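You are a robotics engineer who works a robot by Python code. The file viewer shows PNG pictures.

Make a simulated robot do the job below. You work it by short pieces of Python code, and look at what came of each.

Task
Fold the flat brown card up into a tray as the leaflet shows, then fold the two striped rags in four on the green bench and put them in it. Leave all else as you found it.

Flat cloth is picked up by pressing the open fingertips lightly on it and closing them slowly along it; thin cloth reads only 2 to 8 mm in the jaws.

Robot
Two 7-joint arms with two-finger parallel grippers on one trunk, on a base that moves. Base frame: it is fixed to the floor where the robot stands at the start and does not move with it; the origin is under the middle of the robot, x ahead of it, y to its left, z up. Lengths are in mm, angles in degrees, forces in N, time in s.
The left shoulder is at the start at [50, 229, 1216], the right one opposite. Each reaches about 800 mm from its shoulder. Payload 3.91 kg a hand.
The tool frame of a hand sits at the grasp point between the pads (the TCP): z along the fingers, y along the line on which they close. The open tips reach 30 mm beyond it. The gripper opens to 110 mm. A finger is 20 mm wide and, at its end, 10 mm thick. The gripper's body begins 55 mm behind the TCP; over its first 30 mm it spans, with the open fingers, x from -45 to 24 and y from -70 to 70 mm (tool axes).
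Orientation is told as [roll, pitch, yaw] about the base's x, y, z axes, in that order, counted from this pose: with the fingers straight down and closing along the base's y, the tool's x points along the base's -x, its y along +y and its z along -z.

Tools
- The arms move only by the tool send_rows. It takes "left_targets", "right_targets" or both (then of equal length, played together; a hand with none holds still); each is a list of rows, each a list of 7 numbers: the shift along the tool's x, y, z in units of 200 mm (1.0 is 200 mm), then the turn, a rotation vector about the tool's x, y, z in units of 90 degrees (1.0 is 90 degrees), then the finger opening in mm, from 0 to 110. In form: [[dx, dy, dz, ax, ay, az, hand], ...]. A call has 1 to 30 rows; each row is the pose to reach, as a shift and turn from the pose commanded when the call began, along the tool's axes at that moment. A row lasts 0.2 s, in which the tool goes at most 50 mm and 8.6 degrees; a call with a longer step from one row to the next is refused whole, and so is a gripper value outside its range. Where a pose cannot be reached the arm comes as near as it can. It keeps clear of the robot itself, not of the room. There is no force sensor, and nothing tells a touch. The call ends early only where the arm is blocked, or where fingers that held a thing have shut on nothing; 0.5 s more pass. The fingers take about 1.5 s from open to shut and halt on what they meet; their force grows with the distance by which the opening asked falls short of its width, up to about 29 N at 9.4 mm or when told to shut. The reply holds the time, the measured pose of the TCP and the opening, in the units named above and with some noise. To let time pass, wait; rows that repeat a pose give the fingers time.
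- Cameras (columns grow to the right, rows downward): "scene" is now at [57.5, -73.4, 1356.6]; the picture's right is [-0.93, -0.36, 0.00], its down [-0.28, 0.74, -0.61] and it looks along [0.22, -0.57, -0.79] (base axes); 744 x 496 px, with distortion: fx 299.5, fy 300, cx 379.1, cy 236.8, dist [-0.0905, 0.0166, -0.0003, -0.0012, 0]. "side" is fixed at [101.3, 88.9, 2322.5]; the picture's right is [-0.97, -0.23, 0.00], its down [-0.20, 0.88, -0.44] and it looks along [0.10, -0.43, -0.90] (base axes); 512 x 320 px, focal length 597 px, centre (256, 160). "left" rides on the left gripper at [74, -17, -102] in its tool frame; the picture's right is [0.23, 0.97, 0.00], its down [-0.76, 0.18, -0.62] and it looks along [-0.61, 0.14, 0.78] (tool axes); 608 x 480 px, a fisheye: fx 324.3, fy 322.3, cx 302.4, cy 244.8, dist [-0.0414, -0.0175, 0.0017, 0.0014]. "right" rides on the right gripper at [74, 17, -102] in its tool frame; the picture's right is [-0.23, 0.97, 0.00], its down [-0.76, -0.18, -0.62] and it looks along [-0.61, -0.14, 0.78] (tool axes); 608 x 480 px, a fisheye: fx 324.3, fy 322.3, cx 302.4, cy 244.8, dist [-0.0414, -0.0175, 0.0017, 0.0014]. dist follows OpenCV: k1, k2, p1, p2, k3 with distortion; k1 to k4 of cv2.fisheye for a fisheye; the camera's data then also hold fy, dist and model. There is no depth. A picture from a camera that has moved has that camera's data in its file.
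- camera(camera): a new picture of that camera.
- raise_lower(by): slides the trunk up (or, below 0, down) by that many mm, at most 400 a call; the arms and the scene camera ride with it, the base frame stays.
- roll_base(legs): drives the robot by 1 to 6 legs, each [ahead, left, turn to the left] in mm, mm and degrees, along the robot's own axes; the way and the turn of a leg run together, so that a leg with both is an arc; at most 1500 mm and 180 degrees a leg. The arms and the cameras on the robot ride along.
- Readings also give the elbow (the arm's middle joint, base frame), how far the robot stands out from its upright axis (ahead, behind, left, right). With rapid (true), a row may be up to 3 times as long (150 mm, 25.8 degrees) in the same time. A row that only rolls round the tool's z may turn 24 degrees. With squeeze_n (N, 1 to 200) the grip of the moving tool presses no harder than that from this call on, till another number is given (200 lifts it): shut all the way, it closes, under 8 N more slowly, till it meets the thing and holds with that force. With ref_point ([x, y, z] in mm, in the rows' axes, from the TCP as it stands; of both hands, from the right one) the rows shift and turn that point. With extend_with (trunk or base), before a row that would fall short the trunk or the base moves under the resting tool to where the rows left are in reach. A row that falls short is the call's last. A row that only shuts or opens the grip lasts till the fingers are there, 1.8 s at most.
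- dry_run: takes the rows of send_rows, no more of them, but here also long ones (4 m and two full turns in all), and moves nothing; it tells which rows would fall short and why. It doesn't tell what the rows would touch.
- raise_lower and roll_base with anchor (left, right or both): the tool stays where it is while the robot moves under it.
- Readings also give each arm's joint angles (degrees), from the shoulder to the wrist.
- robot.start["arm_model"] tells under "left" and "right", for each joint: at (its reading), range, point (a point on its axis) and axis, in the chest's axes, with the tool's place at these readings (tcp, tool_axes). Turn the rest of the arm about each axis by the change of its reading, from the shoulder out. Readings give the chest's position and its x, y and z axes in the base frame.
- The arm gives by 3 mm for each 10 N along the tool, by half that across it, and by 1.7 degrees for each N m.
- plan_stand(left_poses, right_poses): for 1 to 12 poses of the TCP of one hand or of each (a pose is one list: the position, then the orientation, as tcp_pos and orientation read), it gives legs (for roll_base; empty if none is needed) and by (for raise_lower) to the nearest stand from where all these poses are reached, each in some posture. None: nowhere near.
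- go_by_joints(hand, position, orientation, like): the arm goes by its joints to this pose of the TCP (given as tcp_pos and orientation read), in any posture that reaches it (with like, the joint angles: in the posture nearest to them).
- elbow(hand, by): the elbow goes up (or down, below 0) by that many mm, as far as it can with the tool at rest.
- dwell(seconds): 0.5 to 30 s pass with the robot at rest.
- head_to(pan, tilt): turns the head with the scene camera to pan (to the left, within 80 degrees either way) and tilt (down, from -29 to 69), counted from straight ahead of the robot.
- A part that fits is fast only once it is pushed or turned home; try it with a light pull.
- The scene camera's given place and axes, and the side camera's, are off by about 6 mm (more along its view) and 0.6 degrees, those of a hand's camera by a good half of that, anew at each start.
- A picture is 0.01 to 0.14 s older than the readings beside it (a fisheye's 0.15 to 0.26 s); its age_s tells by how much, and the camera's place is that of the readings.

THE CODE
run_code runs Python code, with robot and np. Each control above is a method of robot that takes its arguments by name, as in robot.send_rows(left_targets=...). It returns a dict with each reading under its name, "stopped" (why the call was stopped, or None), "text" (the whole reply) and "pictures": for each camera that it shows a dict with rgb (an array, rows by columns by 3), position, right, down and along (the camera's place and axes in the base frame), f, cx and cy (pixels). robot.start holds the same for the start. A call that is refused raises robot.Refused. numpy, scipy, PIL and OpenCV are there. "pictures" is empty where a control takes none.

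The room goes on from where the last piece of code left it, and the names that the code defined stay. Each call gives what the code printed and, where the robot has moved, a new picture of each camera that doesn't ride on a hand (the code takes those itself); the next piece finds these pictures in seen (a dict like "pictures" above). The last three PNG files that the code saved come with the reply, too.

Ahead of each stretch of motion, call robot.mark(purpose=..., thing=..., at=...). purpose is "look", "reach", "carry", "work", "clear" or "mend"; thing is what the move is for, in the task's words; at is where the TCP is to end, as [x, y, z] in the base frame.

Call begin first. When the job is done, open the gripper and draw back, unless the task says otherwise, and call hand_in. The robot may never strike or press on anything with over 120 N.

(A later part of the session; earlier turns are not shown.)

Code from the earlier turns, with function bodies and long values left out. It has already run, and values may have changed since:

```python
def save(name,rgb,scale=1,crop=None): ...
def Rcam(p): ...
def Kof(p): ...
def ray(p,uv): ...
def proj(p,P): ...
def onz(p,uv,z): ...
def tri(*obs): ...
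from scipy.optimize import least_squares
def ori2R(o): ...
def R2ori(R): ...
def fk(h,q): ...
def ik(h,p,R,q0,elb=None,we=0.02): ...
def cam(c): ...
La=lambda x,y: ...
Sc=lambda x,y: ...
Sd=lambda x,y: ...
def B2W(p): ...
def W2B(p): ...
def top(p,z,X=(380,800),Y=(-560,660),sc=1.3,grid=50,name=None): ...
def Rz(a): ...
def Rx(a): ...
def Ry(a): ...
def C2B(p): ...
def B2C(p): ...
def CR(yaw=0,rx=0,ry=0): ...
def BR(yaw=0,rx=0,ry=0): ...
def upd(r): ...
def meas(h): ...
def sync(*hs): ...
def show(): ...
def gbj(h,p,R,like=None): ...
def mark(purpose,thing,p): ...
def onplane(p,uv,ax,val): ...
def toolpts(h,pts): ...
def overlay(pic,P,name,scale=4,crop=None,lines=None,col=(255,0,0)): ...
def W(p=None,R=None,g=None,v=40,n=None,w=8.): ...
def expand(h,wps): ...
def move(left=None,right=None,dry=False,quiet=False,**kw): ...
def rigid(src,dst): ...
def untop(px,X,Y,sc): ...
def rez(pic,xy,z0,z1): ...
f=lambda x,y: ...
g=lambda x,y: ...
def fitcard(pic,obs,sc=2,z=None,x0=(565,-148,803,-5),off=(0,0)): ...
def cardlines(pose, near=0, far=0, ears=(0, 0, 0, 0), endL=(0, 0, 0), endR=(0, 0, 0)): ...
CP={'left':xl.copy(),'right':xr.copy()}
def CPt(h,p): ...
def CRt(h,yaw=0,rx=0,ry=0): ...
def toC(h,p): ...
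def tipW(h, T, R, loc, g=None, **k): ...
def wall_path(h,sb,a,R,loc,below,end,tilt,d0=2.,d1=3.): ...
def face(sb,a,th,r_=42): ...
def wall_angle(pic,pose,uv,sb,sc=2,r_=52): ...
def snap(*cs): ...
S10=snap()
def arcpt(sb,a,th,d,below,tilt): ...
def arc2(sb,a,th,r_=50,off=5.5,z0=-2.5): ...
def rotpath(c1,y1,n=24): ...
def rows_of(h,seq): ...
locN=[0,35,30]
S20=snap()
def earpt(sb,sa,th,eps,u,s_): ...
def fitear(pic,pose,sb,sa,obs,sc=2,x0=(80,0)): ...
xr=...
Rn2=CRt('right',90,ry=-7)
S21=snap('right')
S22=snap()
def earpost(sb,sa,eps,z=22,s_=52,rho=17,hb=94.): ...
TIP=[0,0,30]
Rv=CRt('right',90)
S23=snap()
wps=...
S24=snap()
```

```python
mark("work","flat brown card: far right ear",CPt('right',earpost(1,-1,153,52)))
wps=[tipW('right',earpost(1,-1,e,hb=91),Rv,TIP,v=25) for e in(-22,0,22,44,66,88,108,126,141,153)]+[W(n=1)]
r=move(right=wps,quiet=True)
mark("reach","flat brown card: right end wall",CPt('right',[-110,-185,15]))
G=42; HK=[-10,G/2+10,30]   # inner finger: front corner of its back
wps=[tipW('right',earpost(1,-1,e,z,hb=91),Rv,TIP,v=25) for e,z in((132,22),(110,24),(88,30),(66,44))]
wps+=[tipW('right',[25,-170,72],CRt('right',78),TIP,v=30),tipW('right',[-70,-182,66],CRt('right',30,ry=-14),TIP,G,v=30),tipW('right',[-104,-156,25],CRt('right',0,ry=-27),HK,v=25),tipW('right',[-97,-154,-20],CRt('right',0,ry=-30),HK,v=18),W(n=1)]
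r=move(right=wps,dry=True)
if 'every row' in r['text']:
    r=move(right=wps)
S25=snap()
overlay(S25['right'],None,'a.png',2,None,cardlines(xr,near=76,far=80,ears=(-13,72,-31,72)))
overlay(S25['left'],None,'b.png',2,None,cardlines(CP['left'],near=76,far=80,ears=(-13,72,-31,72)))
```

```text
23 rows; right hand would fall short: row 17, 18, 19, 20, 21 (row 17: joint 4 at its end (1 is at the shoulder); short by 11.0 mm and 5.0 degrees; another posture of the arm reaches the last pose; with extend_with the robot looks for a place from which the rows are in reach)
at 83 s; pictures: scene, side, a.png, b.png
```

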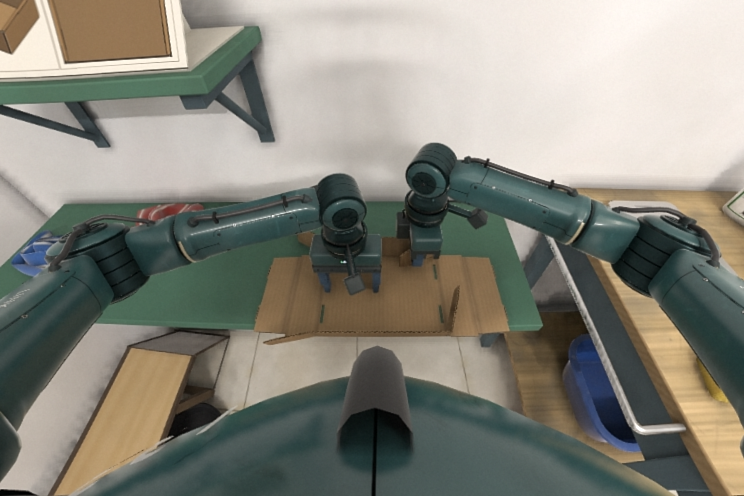

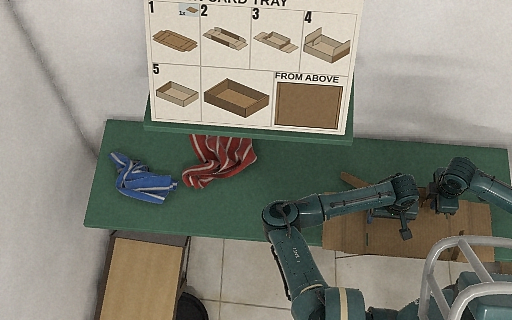

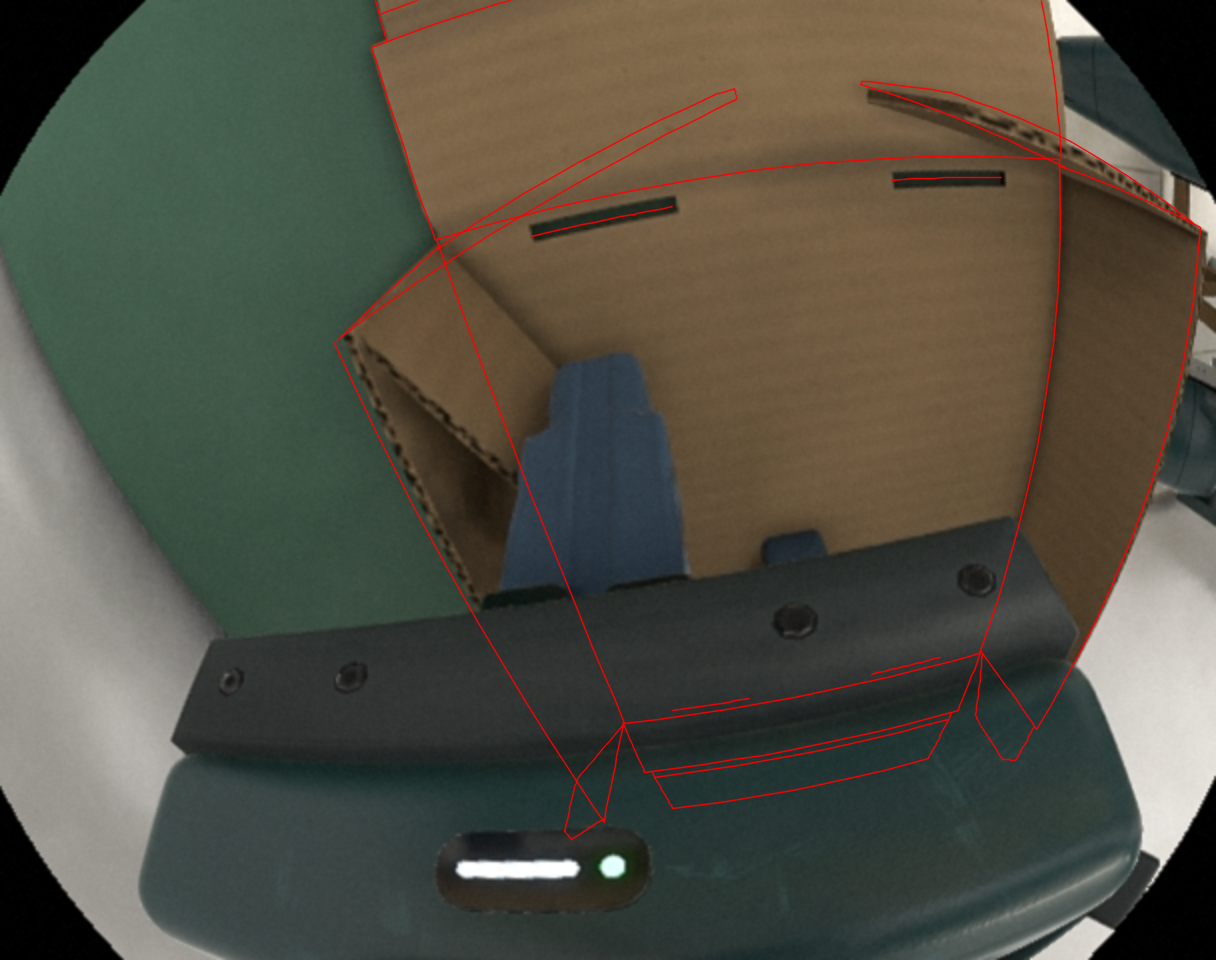

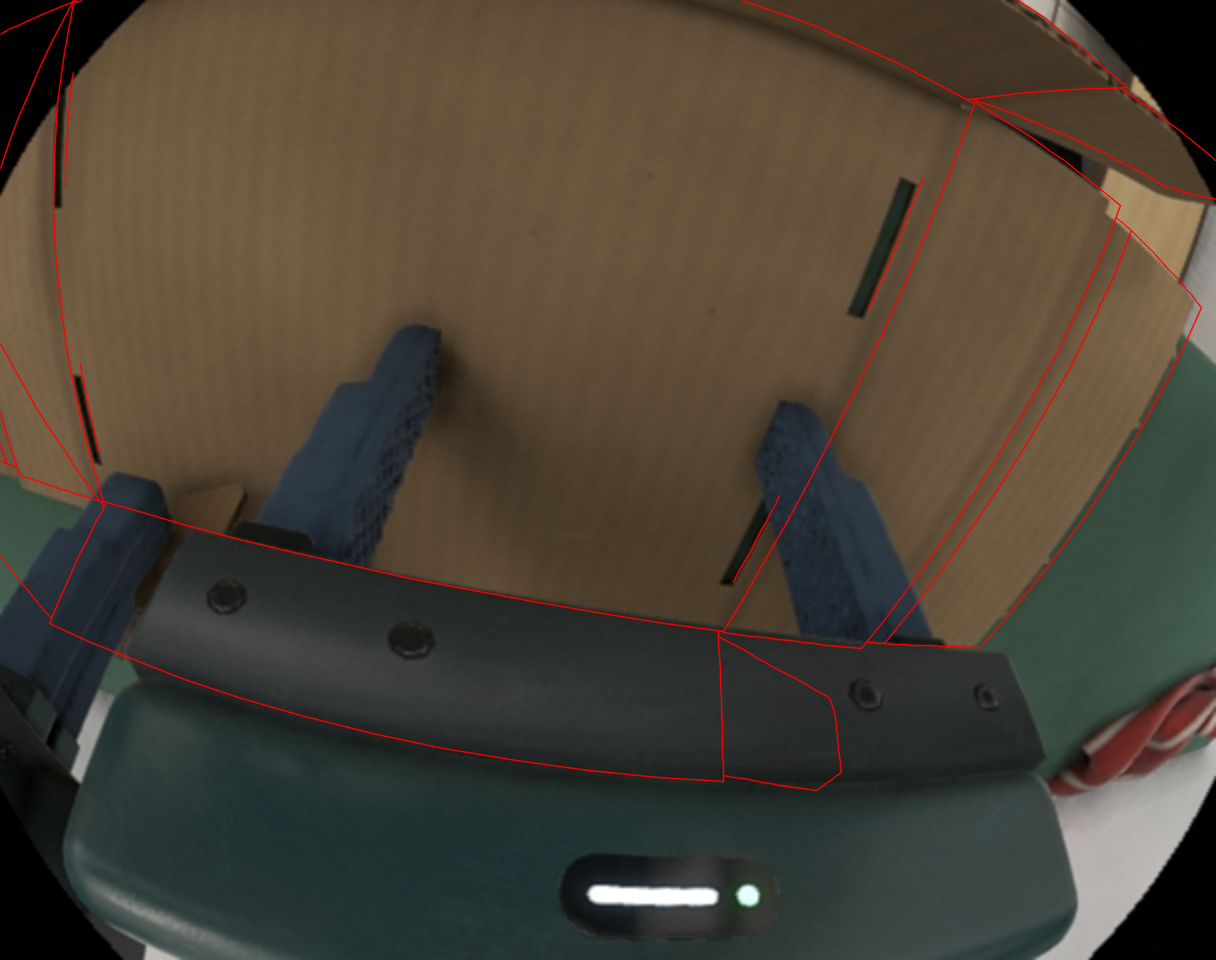

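```python
r=move(right=wps[:5],quiet=True)
r=upd(robot.raise_lower(by=55,anchor='both')); show(); print(r['text'][:300])
S25=snap()
overlay(S25['right'],None,'a.png',2,None,cardlines(xr,near=76,far=80,ears=(-13,72,-31,72)))
```

```text
l B [ 506.7 -180.8  837.6] err [ 2.5 -0.8 11.6] rot [-0.4 -0.4  0.6] ori [-0.4 -0.4  0.4] g 79.8 elb [ 391.   96. 1056.] q [ 60.  23. -84.  94.  62. -86.  71.]
r B [ 523.9 -406.6  898.5] err [ 0.7  0.3 -0.5] rot [ 0.1 -0.1  0.2] ori [-0.1 -0.1 79.2] g 0.0 elb [ 354. -655. 1090.] q [ 62.  41. -75. 104.  69. -91. -20.]
t 85.8 stopped None chest [  84.8 -235.5 1201.2]
time_s: 85.8
left_tcp_pos: [-106.7, -527.3, 837.6]
left_orientation: [-0.4, -0.4, -81.4]
left_grip_width: 79.8
left_joint angles: [59.7, 23.1, -83.6, 94.4, 61.7, -85.9, 71.1]
left_elbow: [151.2, -372.9, 1056.1]
right_tcp_pos: [-327.7, -576.5, 898.5]
right_orientation: [-0.1, -0.1, -2.6]
right_grip_w
at 86 s; pictures: scene, side, a.png
```

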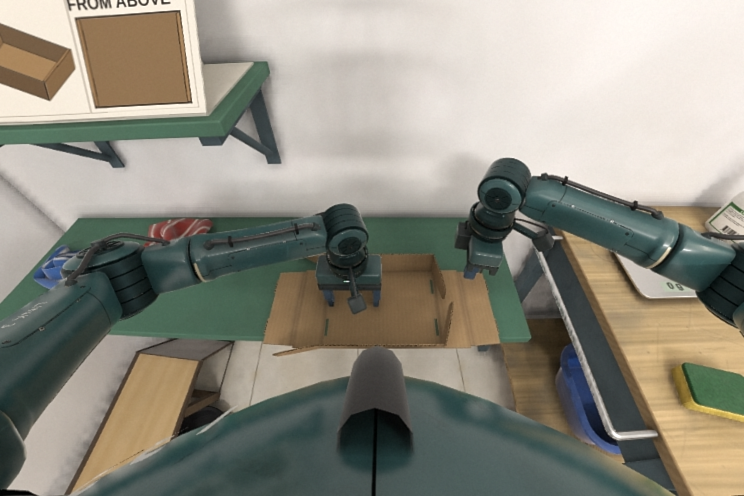

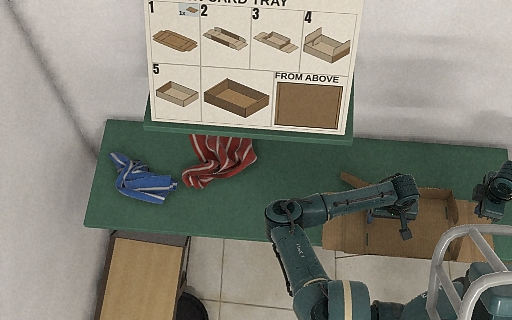

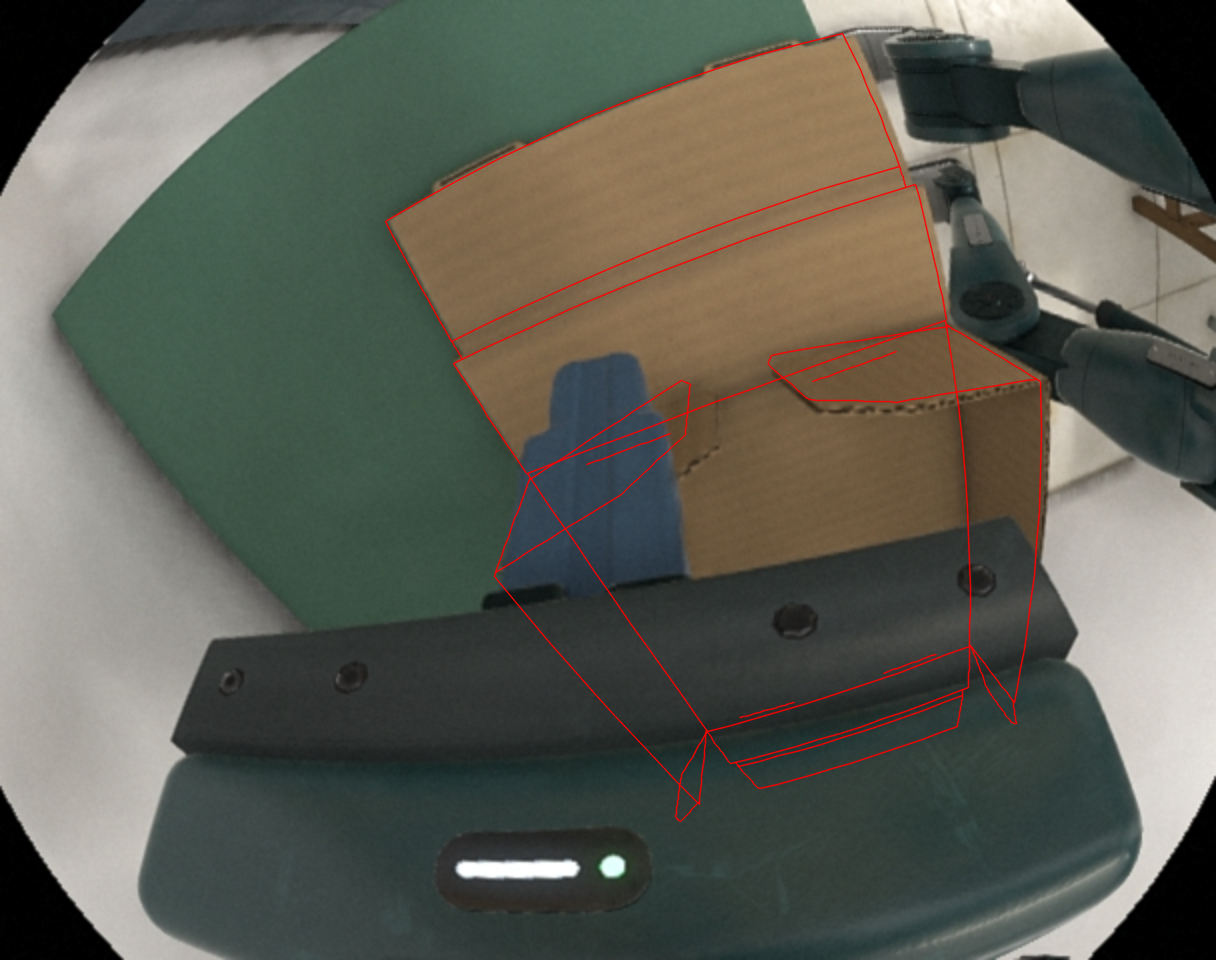

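```python
HC=[-10,G/2+10,14]
def hookpt(sa,psi,d,r_=44):
    t=np.radians(psi); return np.array([-87+d,sa*(112+r_*np.cos(t)+1.5*np.sin(t)),-1.5+r_*np.sin(t)-1.5*np.cos(t)])
Rh=CRt('right',0,ry=-28)
app=[tipW('right',[-70,-182,62],CRt('right',30,ry=-12),TIP,G,v=30),tipW('right',[-104,-157,36],CRt('right',0,ry=-25),HC,v=25),tipW('right',[-100,-156,0],Rh,HC,v=18),tipW('right',[-91,-156,-4],Rh,HC,v=8),W(n=1)]
lift=[tipW('right',hookpt(-1,p_,d),Rh,HC,v=12) for p_,d in((0,0),(10,3),(22,4),(36,4),(50,4),(64,4),(78,4))]
r=move(right=app+lift,dry=True)
if 'every row' in r['text']:
    mark("reach","flat brown card: right end wall",CPt('right',[-110,-185,15]))
    r=move(right=app)
    S26=snap()
    overlay(S26['right'],None,'a.png',2,None,cardlines(xr,near=76,far=80,ears=(-13,74,-31,85))+[B2W([[426,-600,794],[426,-200,794]])])
```

```text
25 rows; every row is in reach
l B [ 506.7 -180.8  837.6] err [ 2.5 -0.8 11.6] rot [-0.4 -0.5  0.6] ori [-0.4 -0.5  0.4] g 79.8 elb [ 391.   96. 1056.] q [ 60.  23. -84.  94.  62. -86.  71.]
r B [ 392.5 -425.7  799.9] err [ 0.4  0.5 -0.8] rot [-0.   0.2  0.1] ori [ -0.  -27.8   1.1] g 42.4 elb [ 218. -710. 1028.] q [ 24.  55. -77. 131.   7. -75.  80.]
t 89.7 stopped None chest [  84.8 -235.5 1201.1]
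at 90 s; pictures: scene, side, a.png
```

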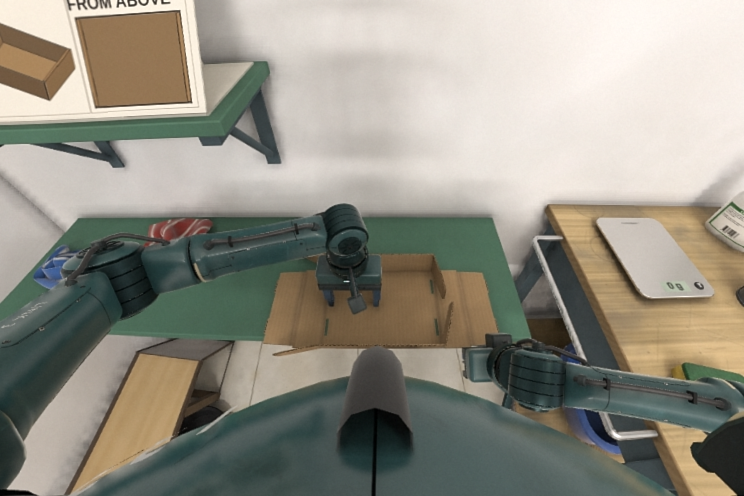

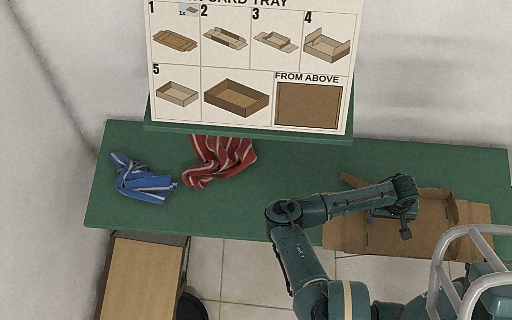

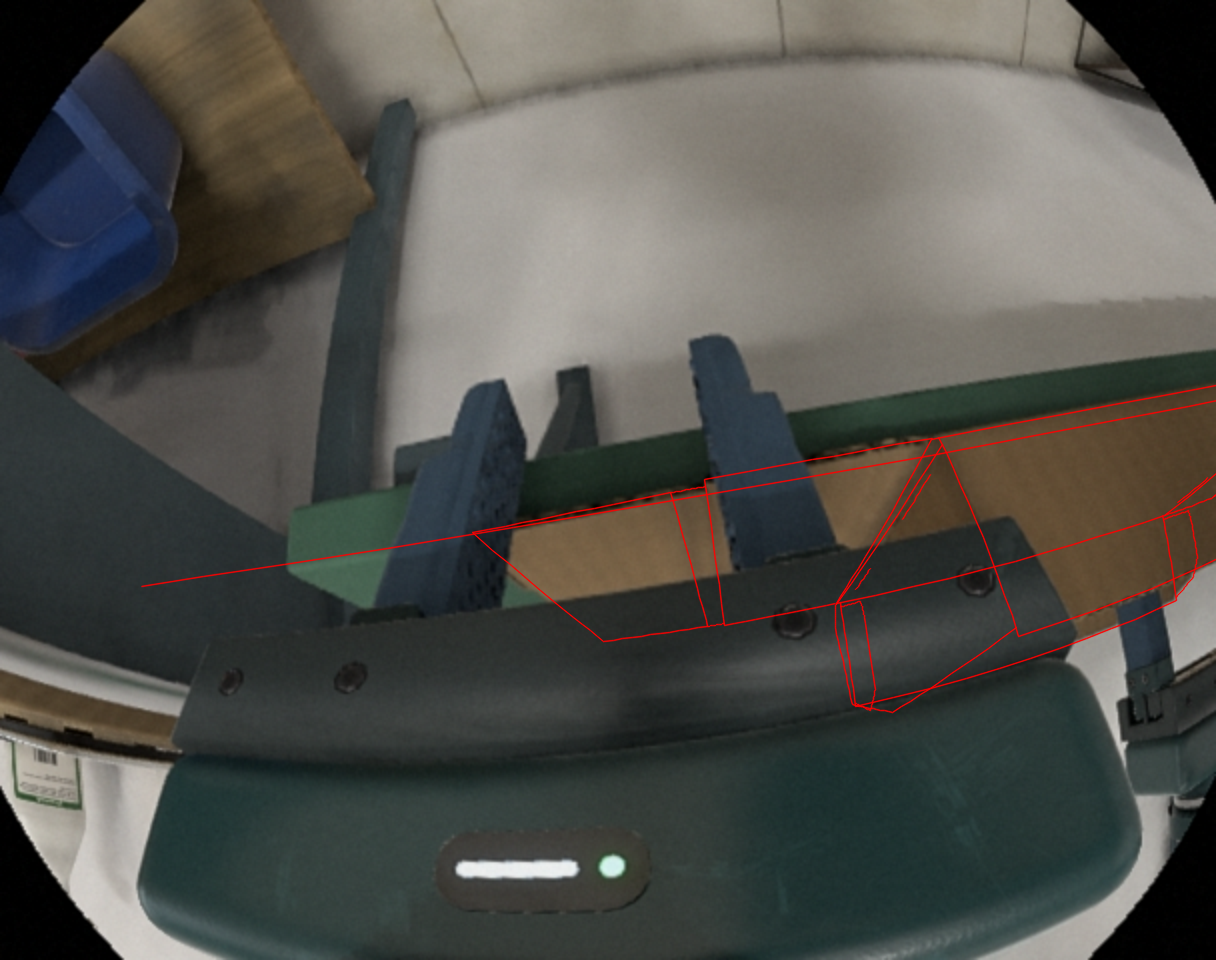

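```python
mark("work","flat brown card: right end wall",CPt('right',[-100,-155,46]))
r=move(right=lift+[W(n=1)])
S27=snap()
overlay(S27['right'],None,'a.png',2,None,cardlines(xr,near=76,far=80,ears=(-13,85,-31,85),endR=(78,0,0)))
overlay(S27['left'],None,'b.png',1.5,None,cardlines(CP['left'],near=76,far=80,ears=(-13,85,-31,85),endR=(78,0,0)))
save('c.png',seen['scene']['rgb'],5,(320,220,560,400))
```

```text
l B [ 507.1 -181.2  837.6] err [ 3.  -1.2 11.6] rot [-0.4 -0.6  0.9] ori [-0.4 -0.6  0.7] g 79.8 elb [ 391.   96. 1055.] q [ 60.  23. -84.  94.  62. -86.  71.]
r B [ 398.4 -394.4  844.8] err [-1.1 -1.7 -1.1] rot [-0.3  0.2  0.3] ori [ -0.3 -27.8   1.5] g 41.9 elb [ 246. -689. 1016.] q [ 30.  50. -76. 136.  13. -87.  79.]
t 91.5 stopped None chest [  84.6 -235.8 1201. ]
at 92 s; pictures: scene, side, a.png, b.png, c.png
```

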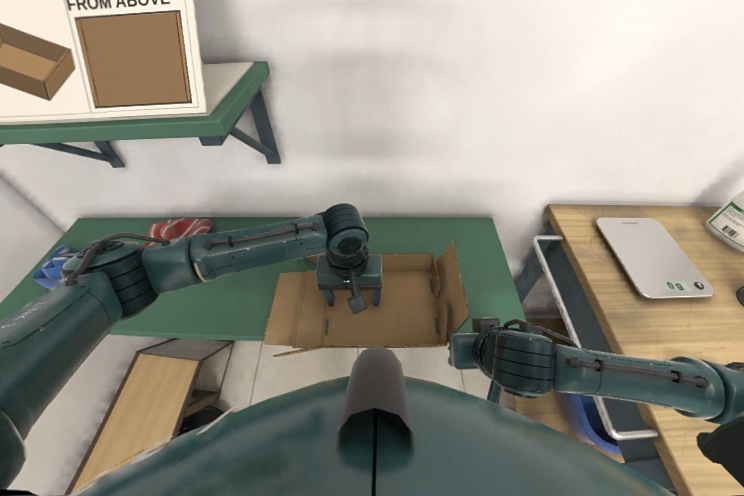

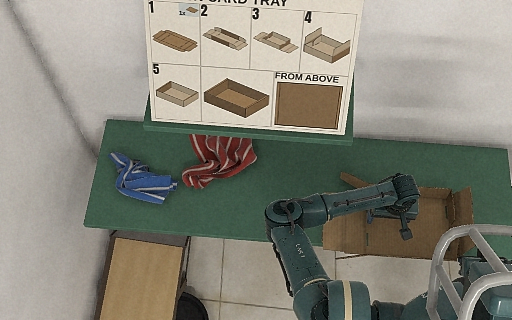

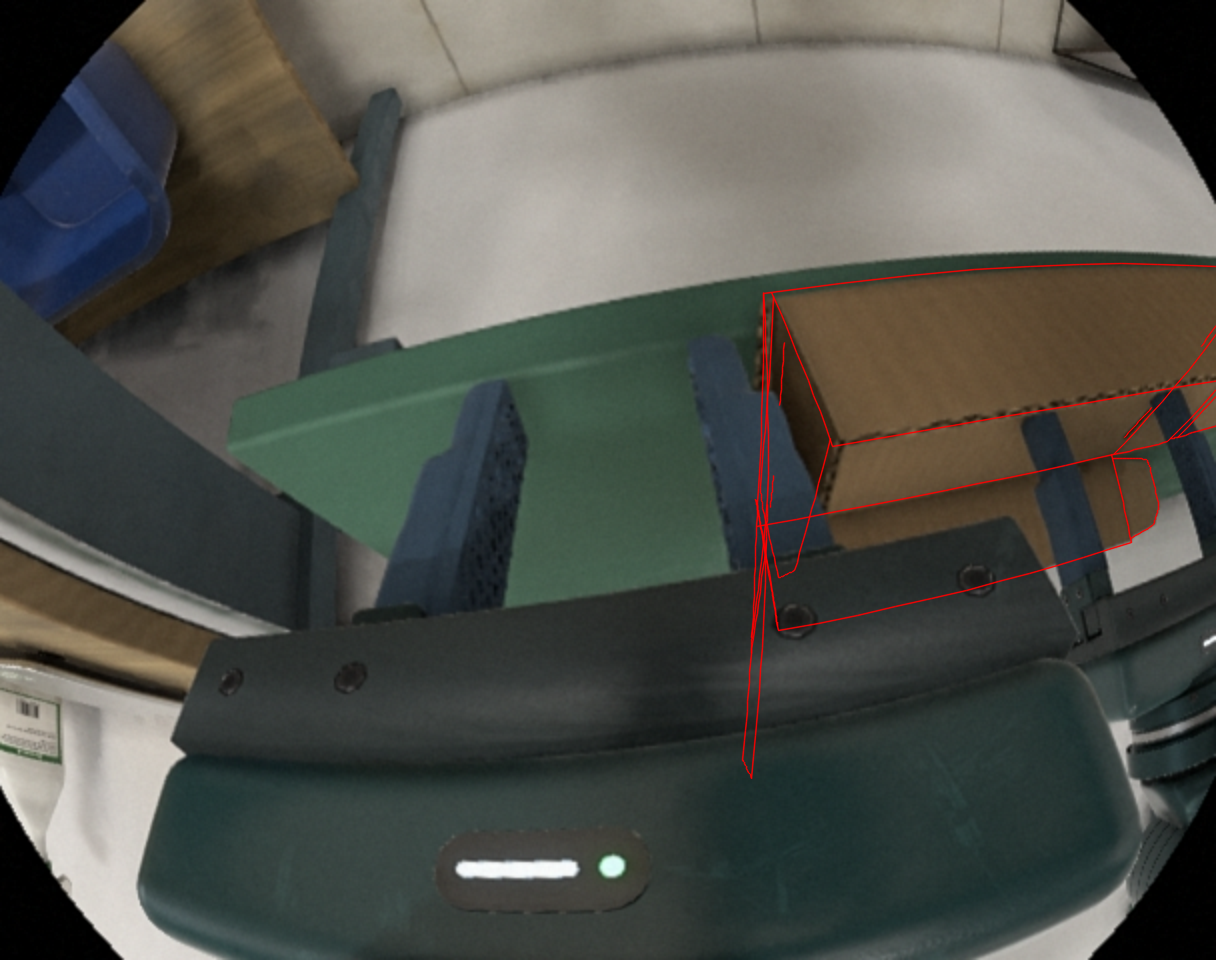

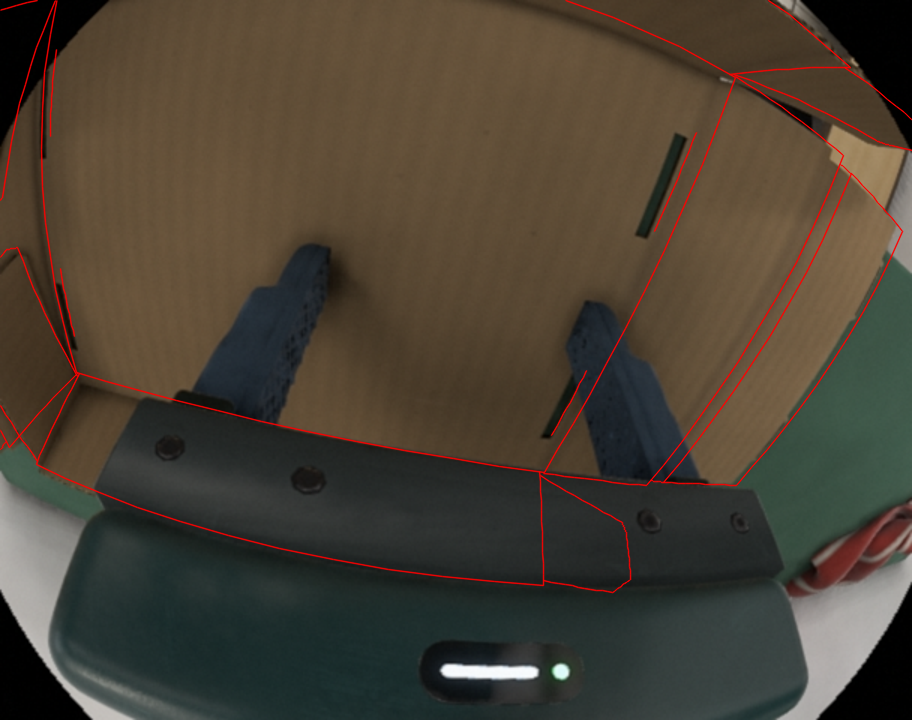

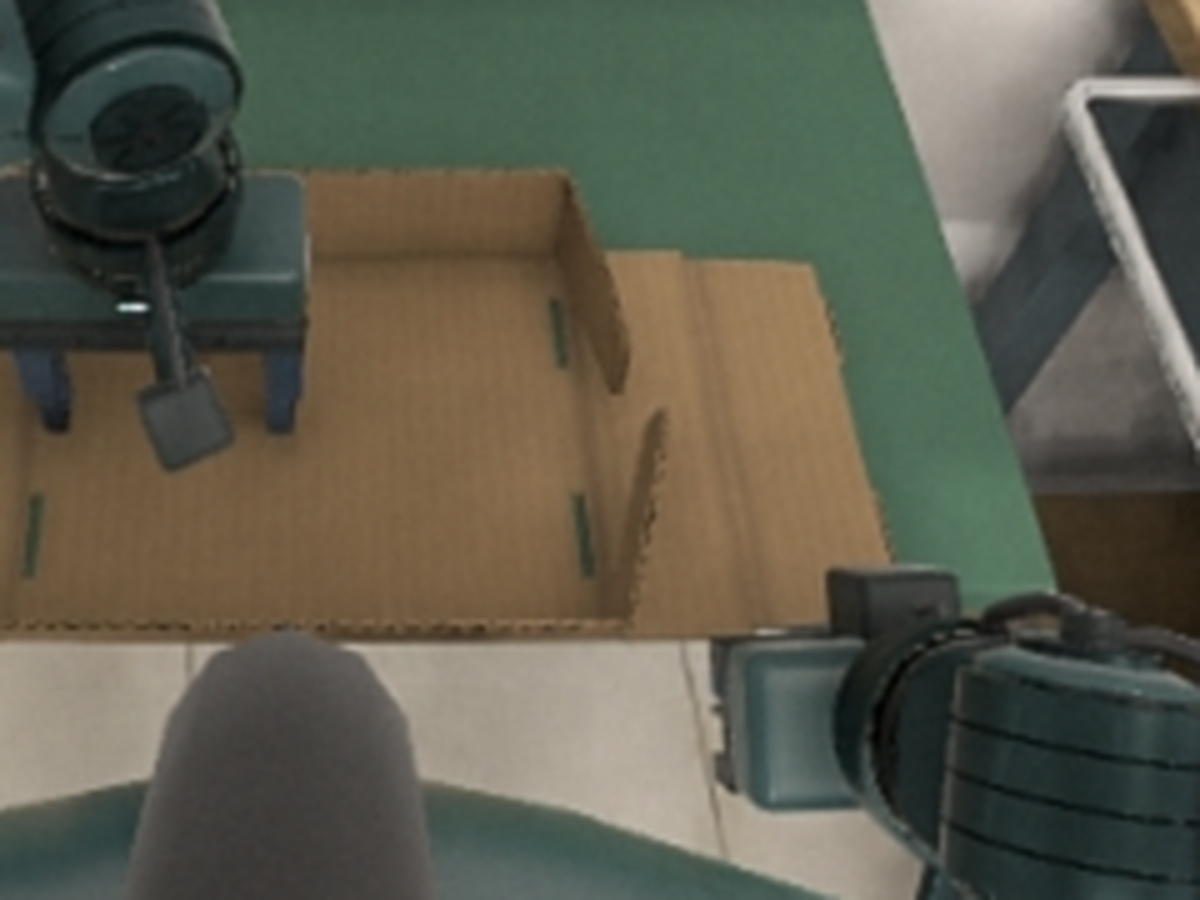

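```python
CP['right']=np.array([495.4,-237.2,800.,1.2])
def endpt(sa,b,q,z): return np.array([b,sa*(112-q),z])
def Rend(h,lean,ry=0): return CRt(h,0,rx=lean if h=='right' else -lean,ry=ry)
BK=[0,G/2+10,30]; PD=[0,G/2,30]
w1=[tipW('right',endpt(-1,-72,-5,36),Rend('right',20,-18),HK,v=10),tipW('right',endpt(-1,-45,-3,42),Rend('right',20,-4),HK,v=20),tipW('right',endpt(-1,-8,-2.5,52),Rend('right',20),BK,v=25),
    tipW('right',endpt(-1,0,-1,72),Rend('right',20),BK,v=22),tipW('right',endpt(-1,0,5,90),Rend('right',19),BK,v=20),tipW('right',endpt(-1,0,16,92),Rend('right',17),BK,v=15),
    tipW('right',endpt(-1,0,29,87),Rend('right',16),BK,v=15),tipW('right',endpt(-1,0,39,77),Rend('right',15),BK,v=15),tipW('right',endpt(-1,0,34,66),Rend('right',15),PD,v=12),tipW('right',endpt(-1,0,36.5,58),Rend('right',15),PD,v=10),W(n=1)]
r=move(right=w1,dry=True)
if 'every row' in r['text']:
    mark("work","flat brown card: right inner wall",CPt('right',[0,-104,82]))
    r=move(right=w1)
    S28=snap('left','right','scene')
    overlay(S28['right'],None,'a.png',2,None,cardlines(CP['right']-[0,0,3.5,0],near=80,far=82,ears=(-13,90,-31,90),endR=(90,47,47)))
    save('b.png',S28['left']['rgb'],1.5)
    save('c.png',S28['scene']['rgb'],5,(320,220,560,400))
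```

```text
16 rows; every row is in reach
l B [ 507.2 -181.7  837.7] err [ 3.  -1.7 11.7] rot [-0.4 -0.6  0.7] ori [-0.4 -0.6  0.5] g 79.8 elb [ 391.   96. 1056.] q [ 60.  23. -84.  94.  62. -86.  71.]
r B [ 499.3 -342.4  883.9] err [ 1.7 -1.7  2.4] rot [ 0.3 -0.2  0. ] ori [15.3 -0.2  1.2] g 41.9 elb [ 340. -646. 1054.] q [ 52.  39. -68. 107.  69. -81.  59.]
t 94.9 stopped None chest [  84.4 -235.9 1202.1]
at 95 s; pictures: scene, side, a.png, b.png, c.png
```

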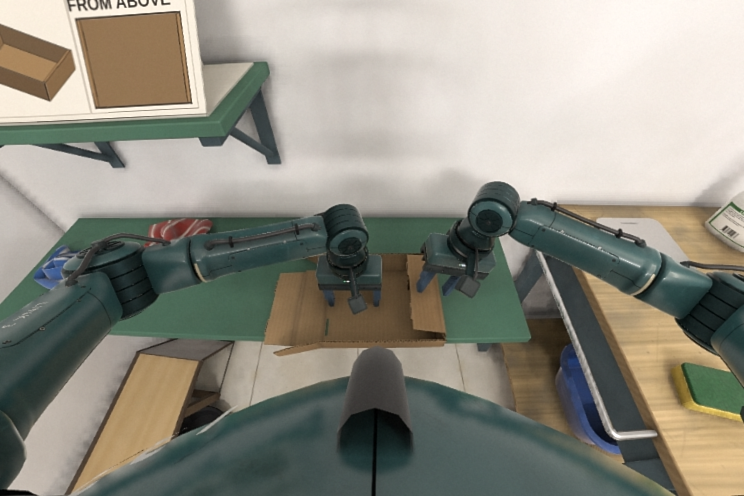

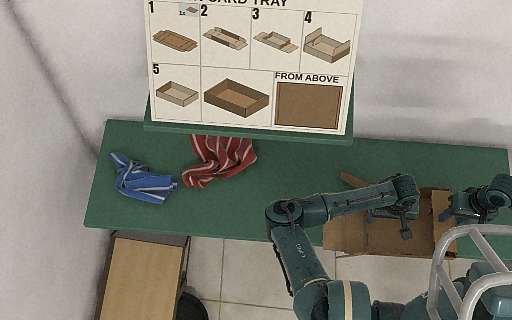

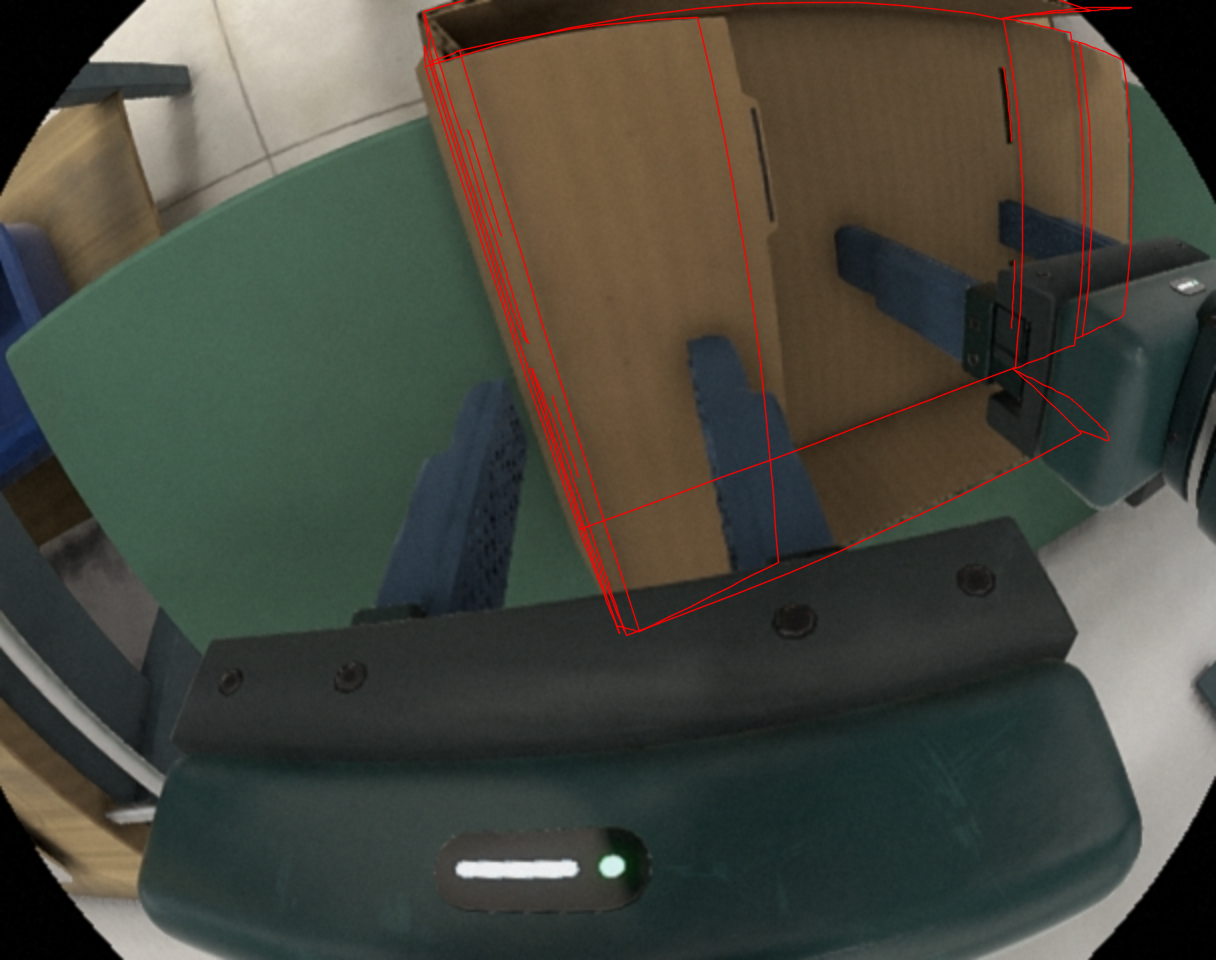

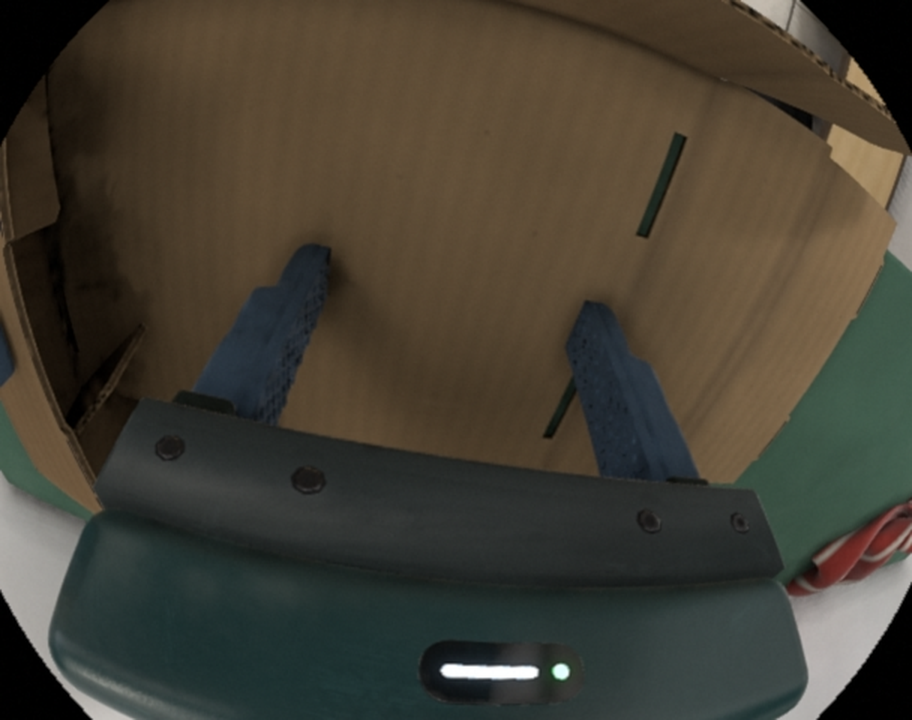

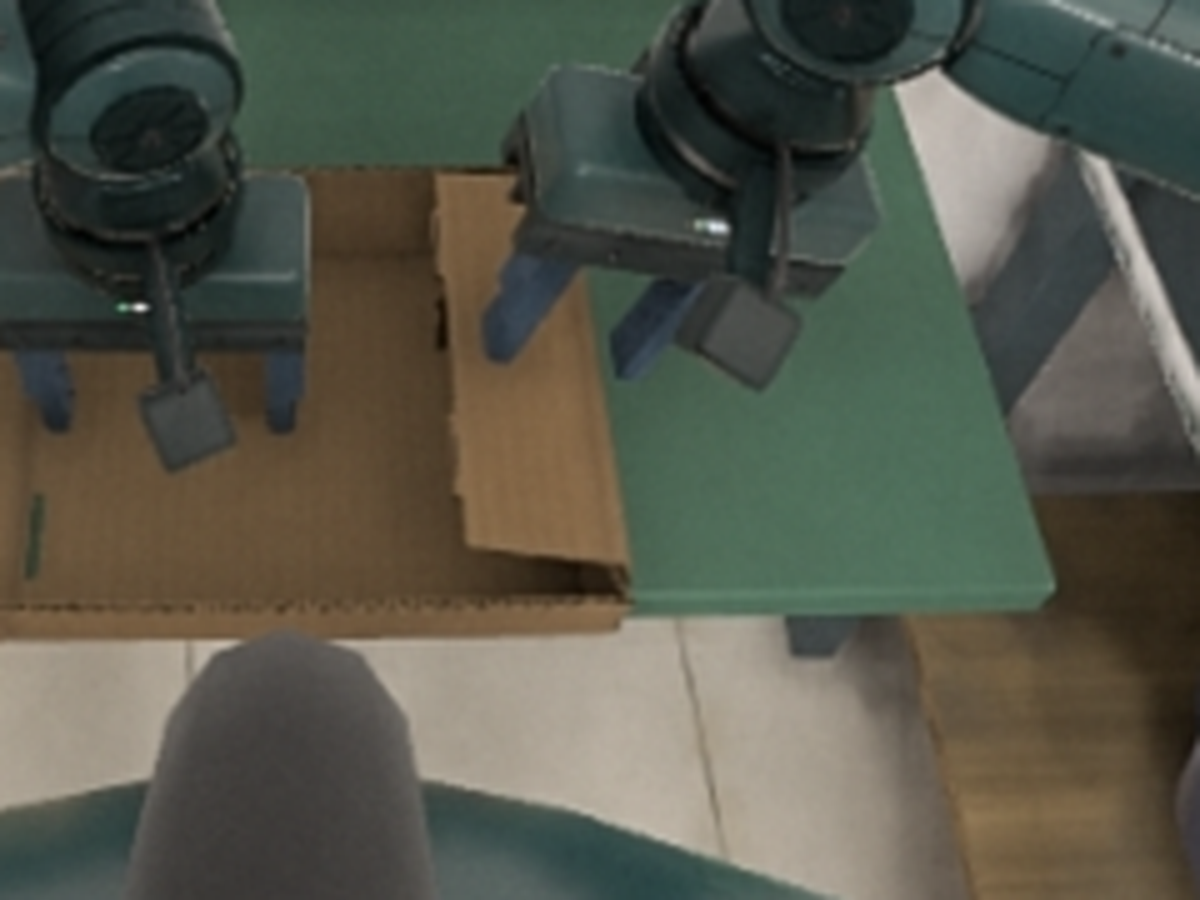

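```python
CP['left']=np.array([497.2,-237.0,808.5,0.6])
save('a.png',S28['left']['rgb'],6,(0,60,160,350))
overlay(S28['left'],None,'b.png',5,(0,60,200,350),cardlines(CP['left'],near=82,far=82,ears=(-13,95,-31,125),endR=(90,43,43)))
```

```text
at 95 s; pictures: a.png, b.png
```

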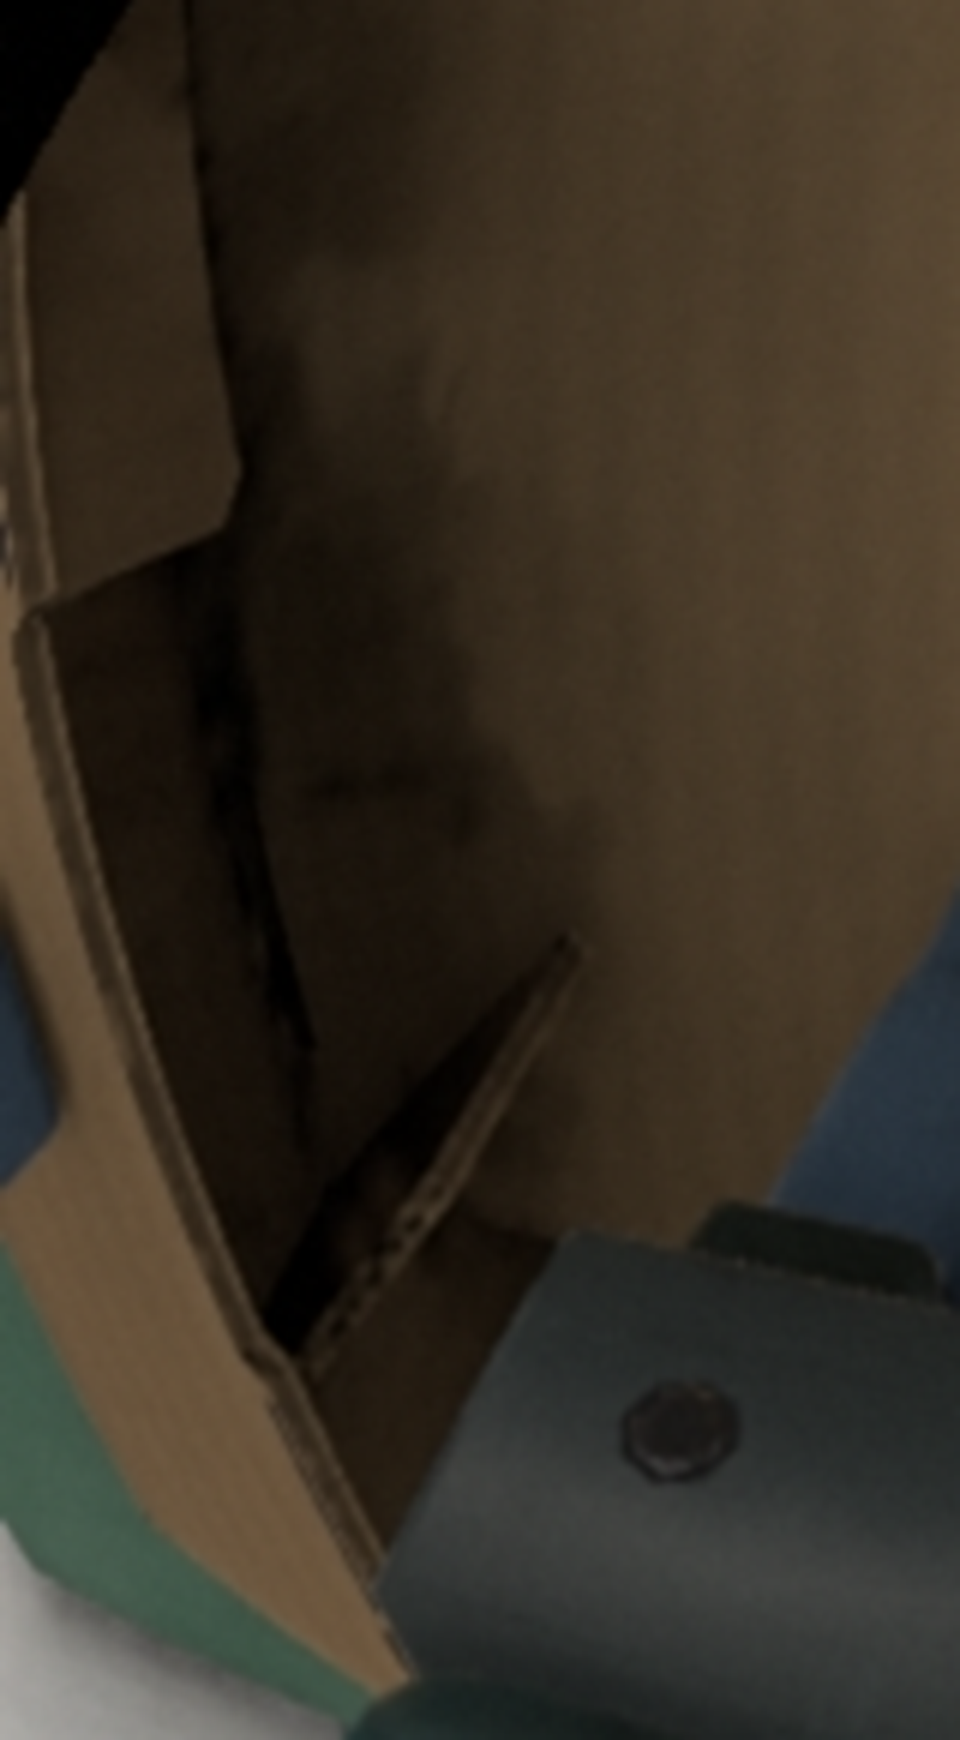

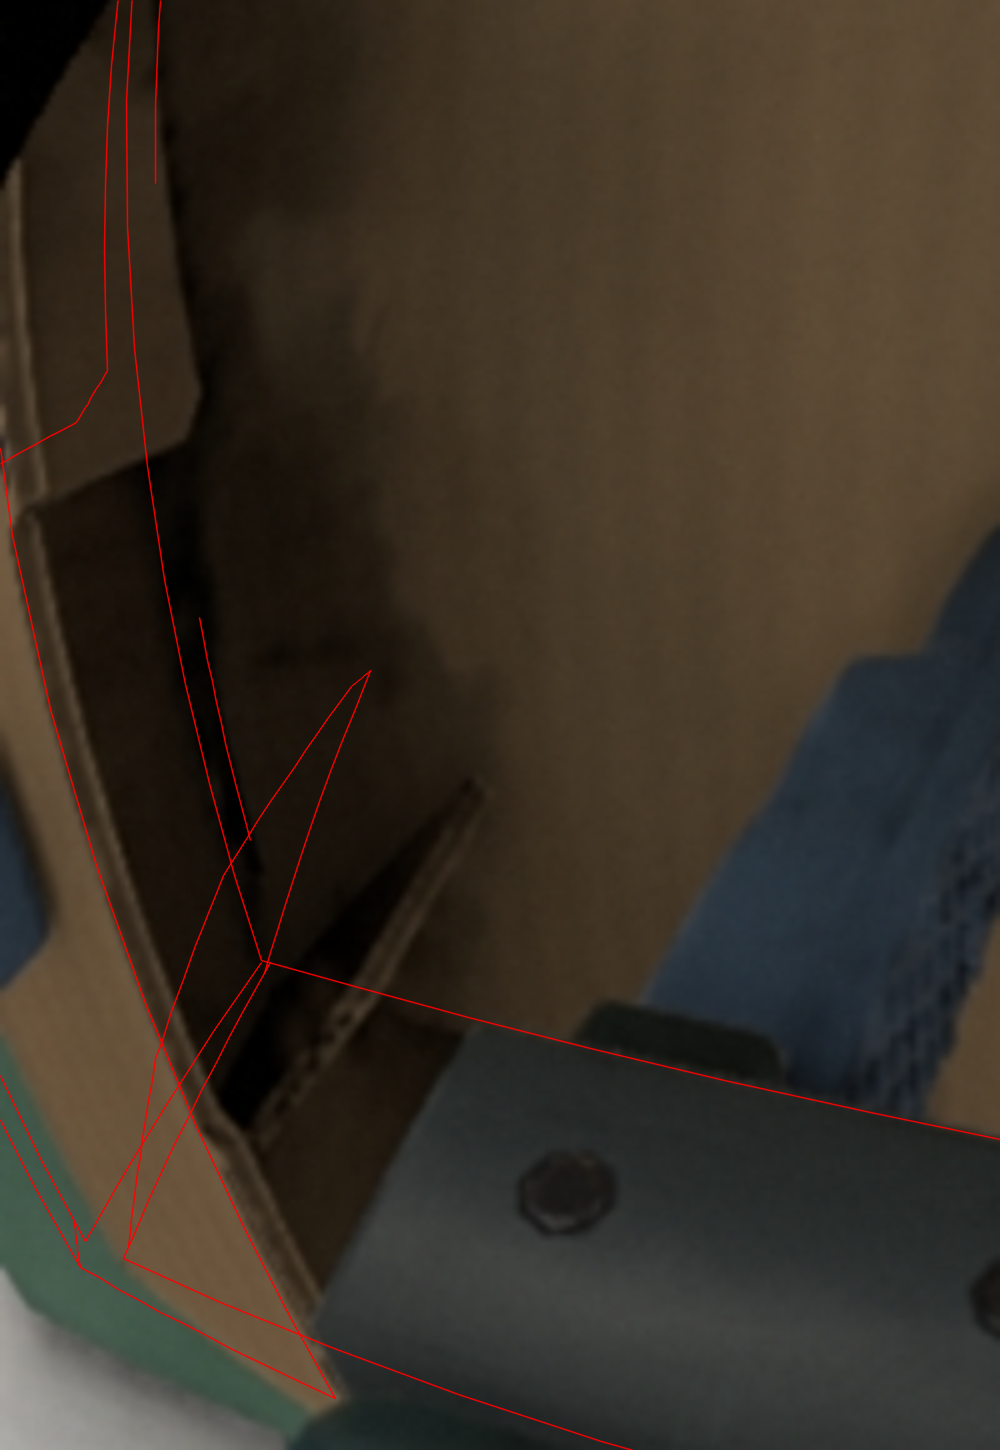

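```python
overlay(S28['right'],None,'a.png',7,(190,0,400,130),cardlines(CP['right']-[0,0,3.5,0],near=82,far=82,ears=(-13,103,-31,140),endR=(95,42,42)))
save('b.png',S28['right']['rgb'],7,(190,0,400,130))
```

```text
at 95 s; pictures: a.png, b.png
```

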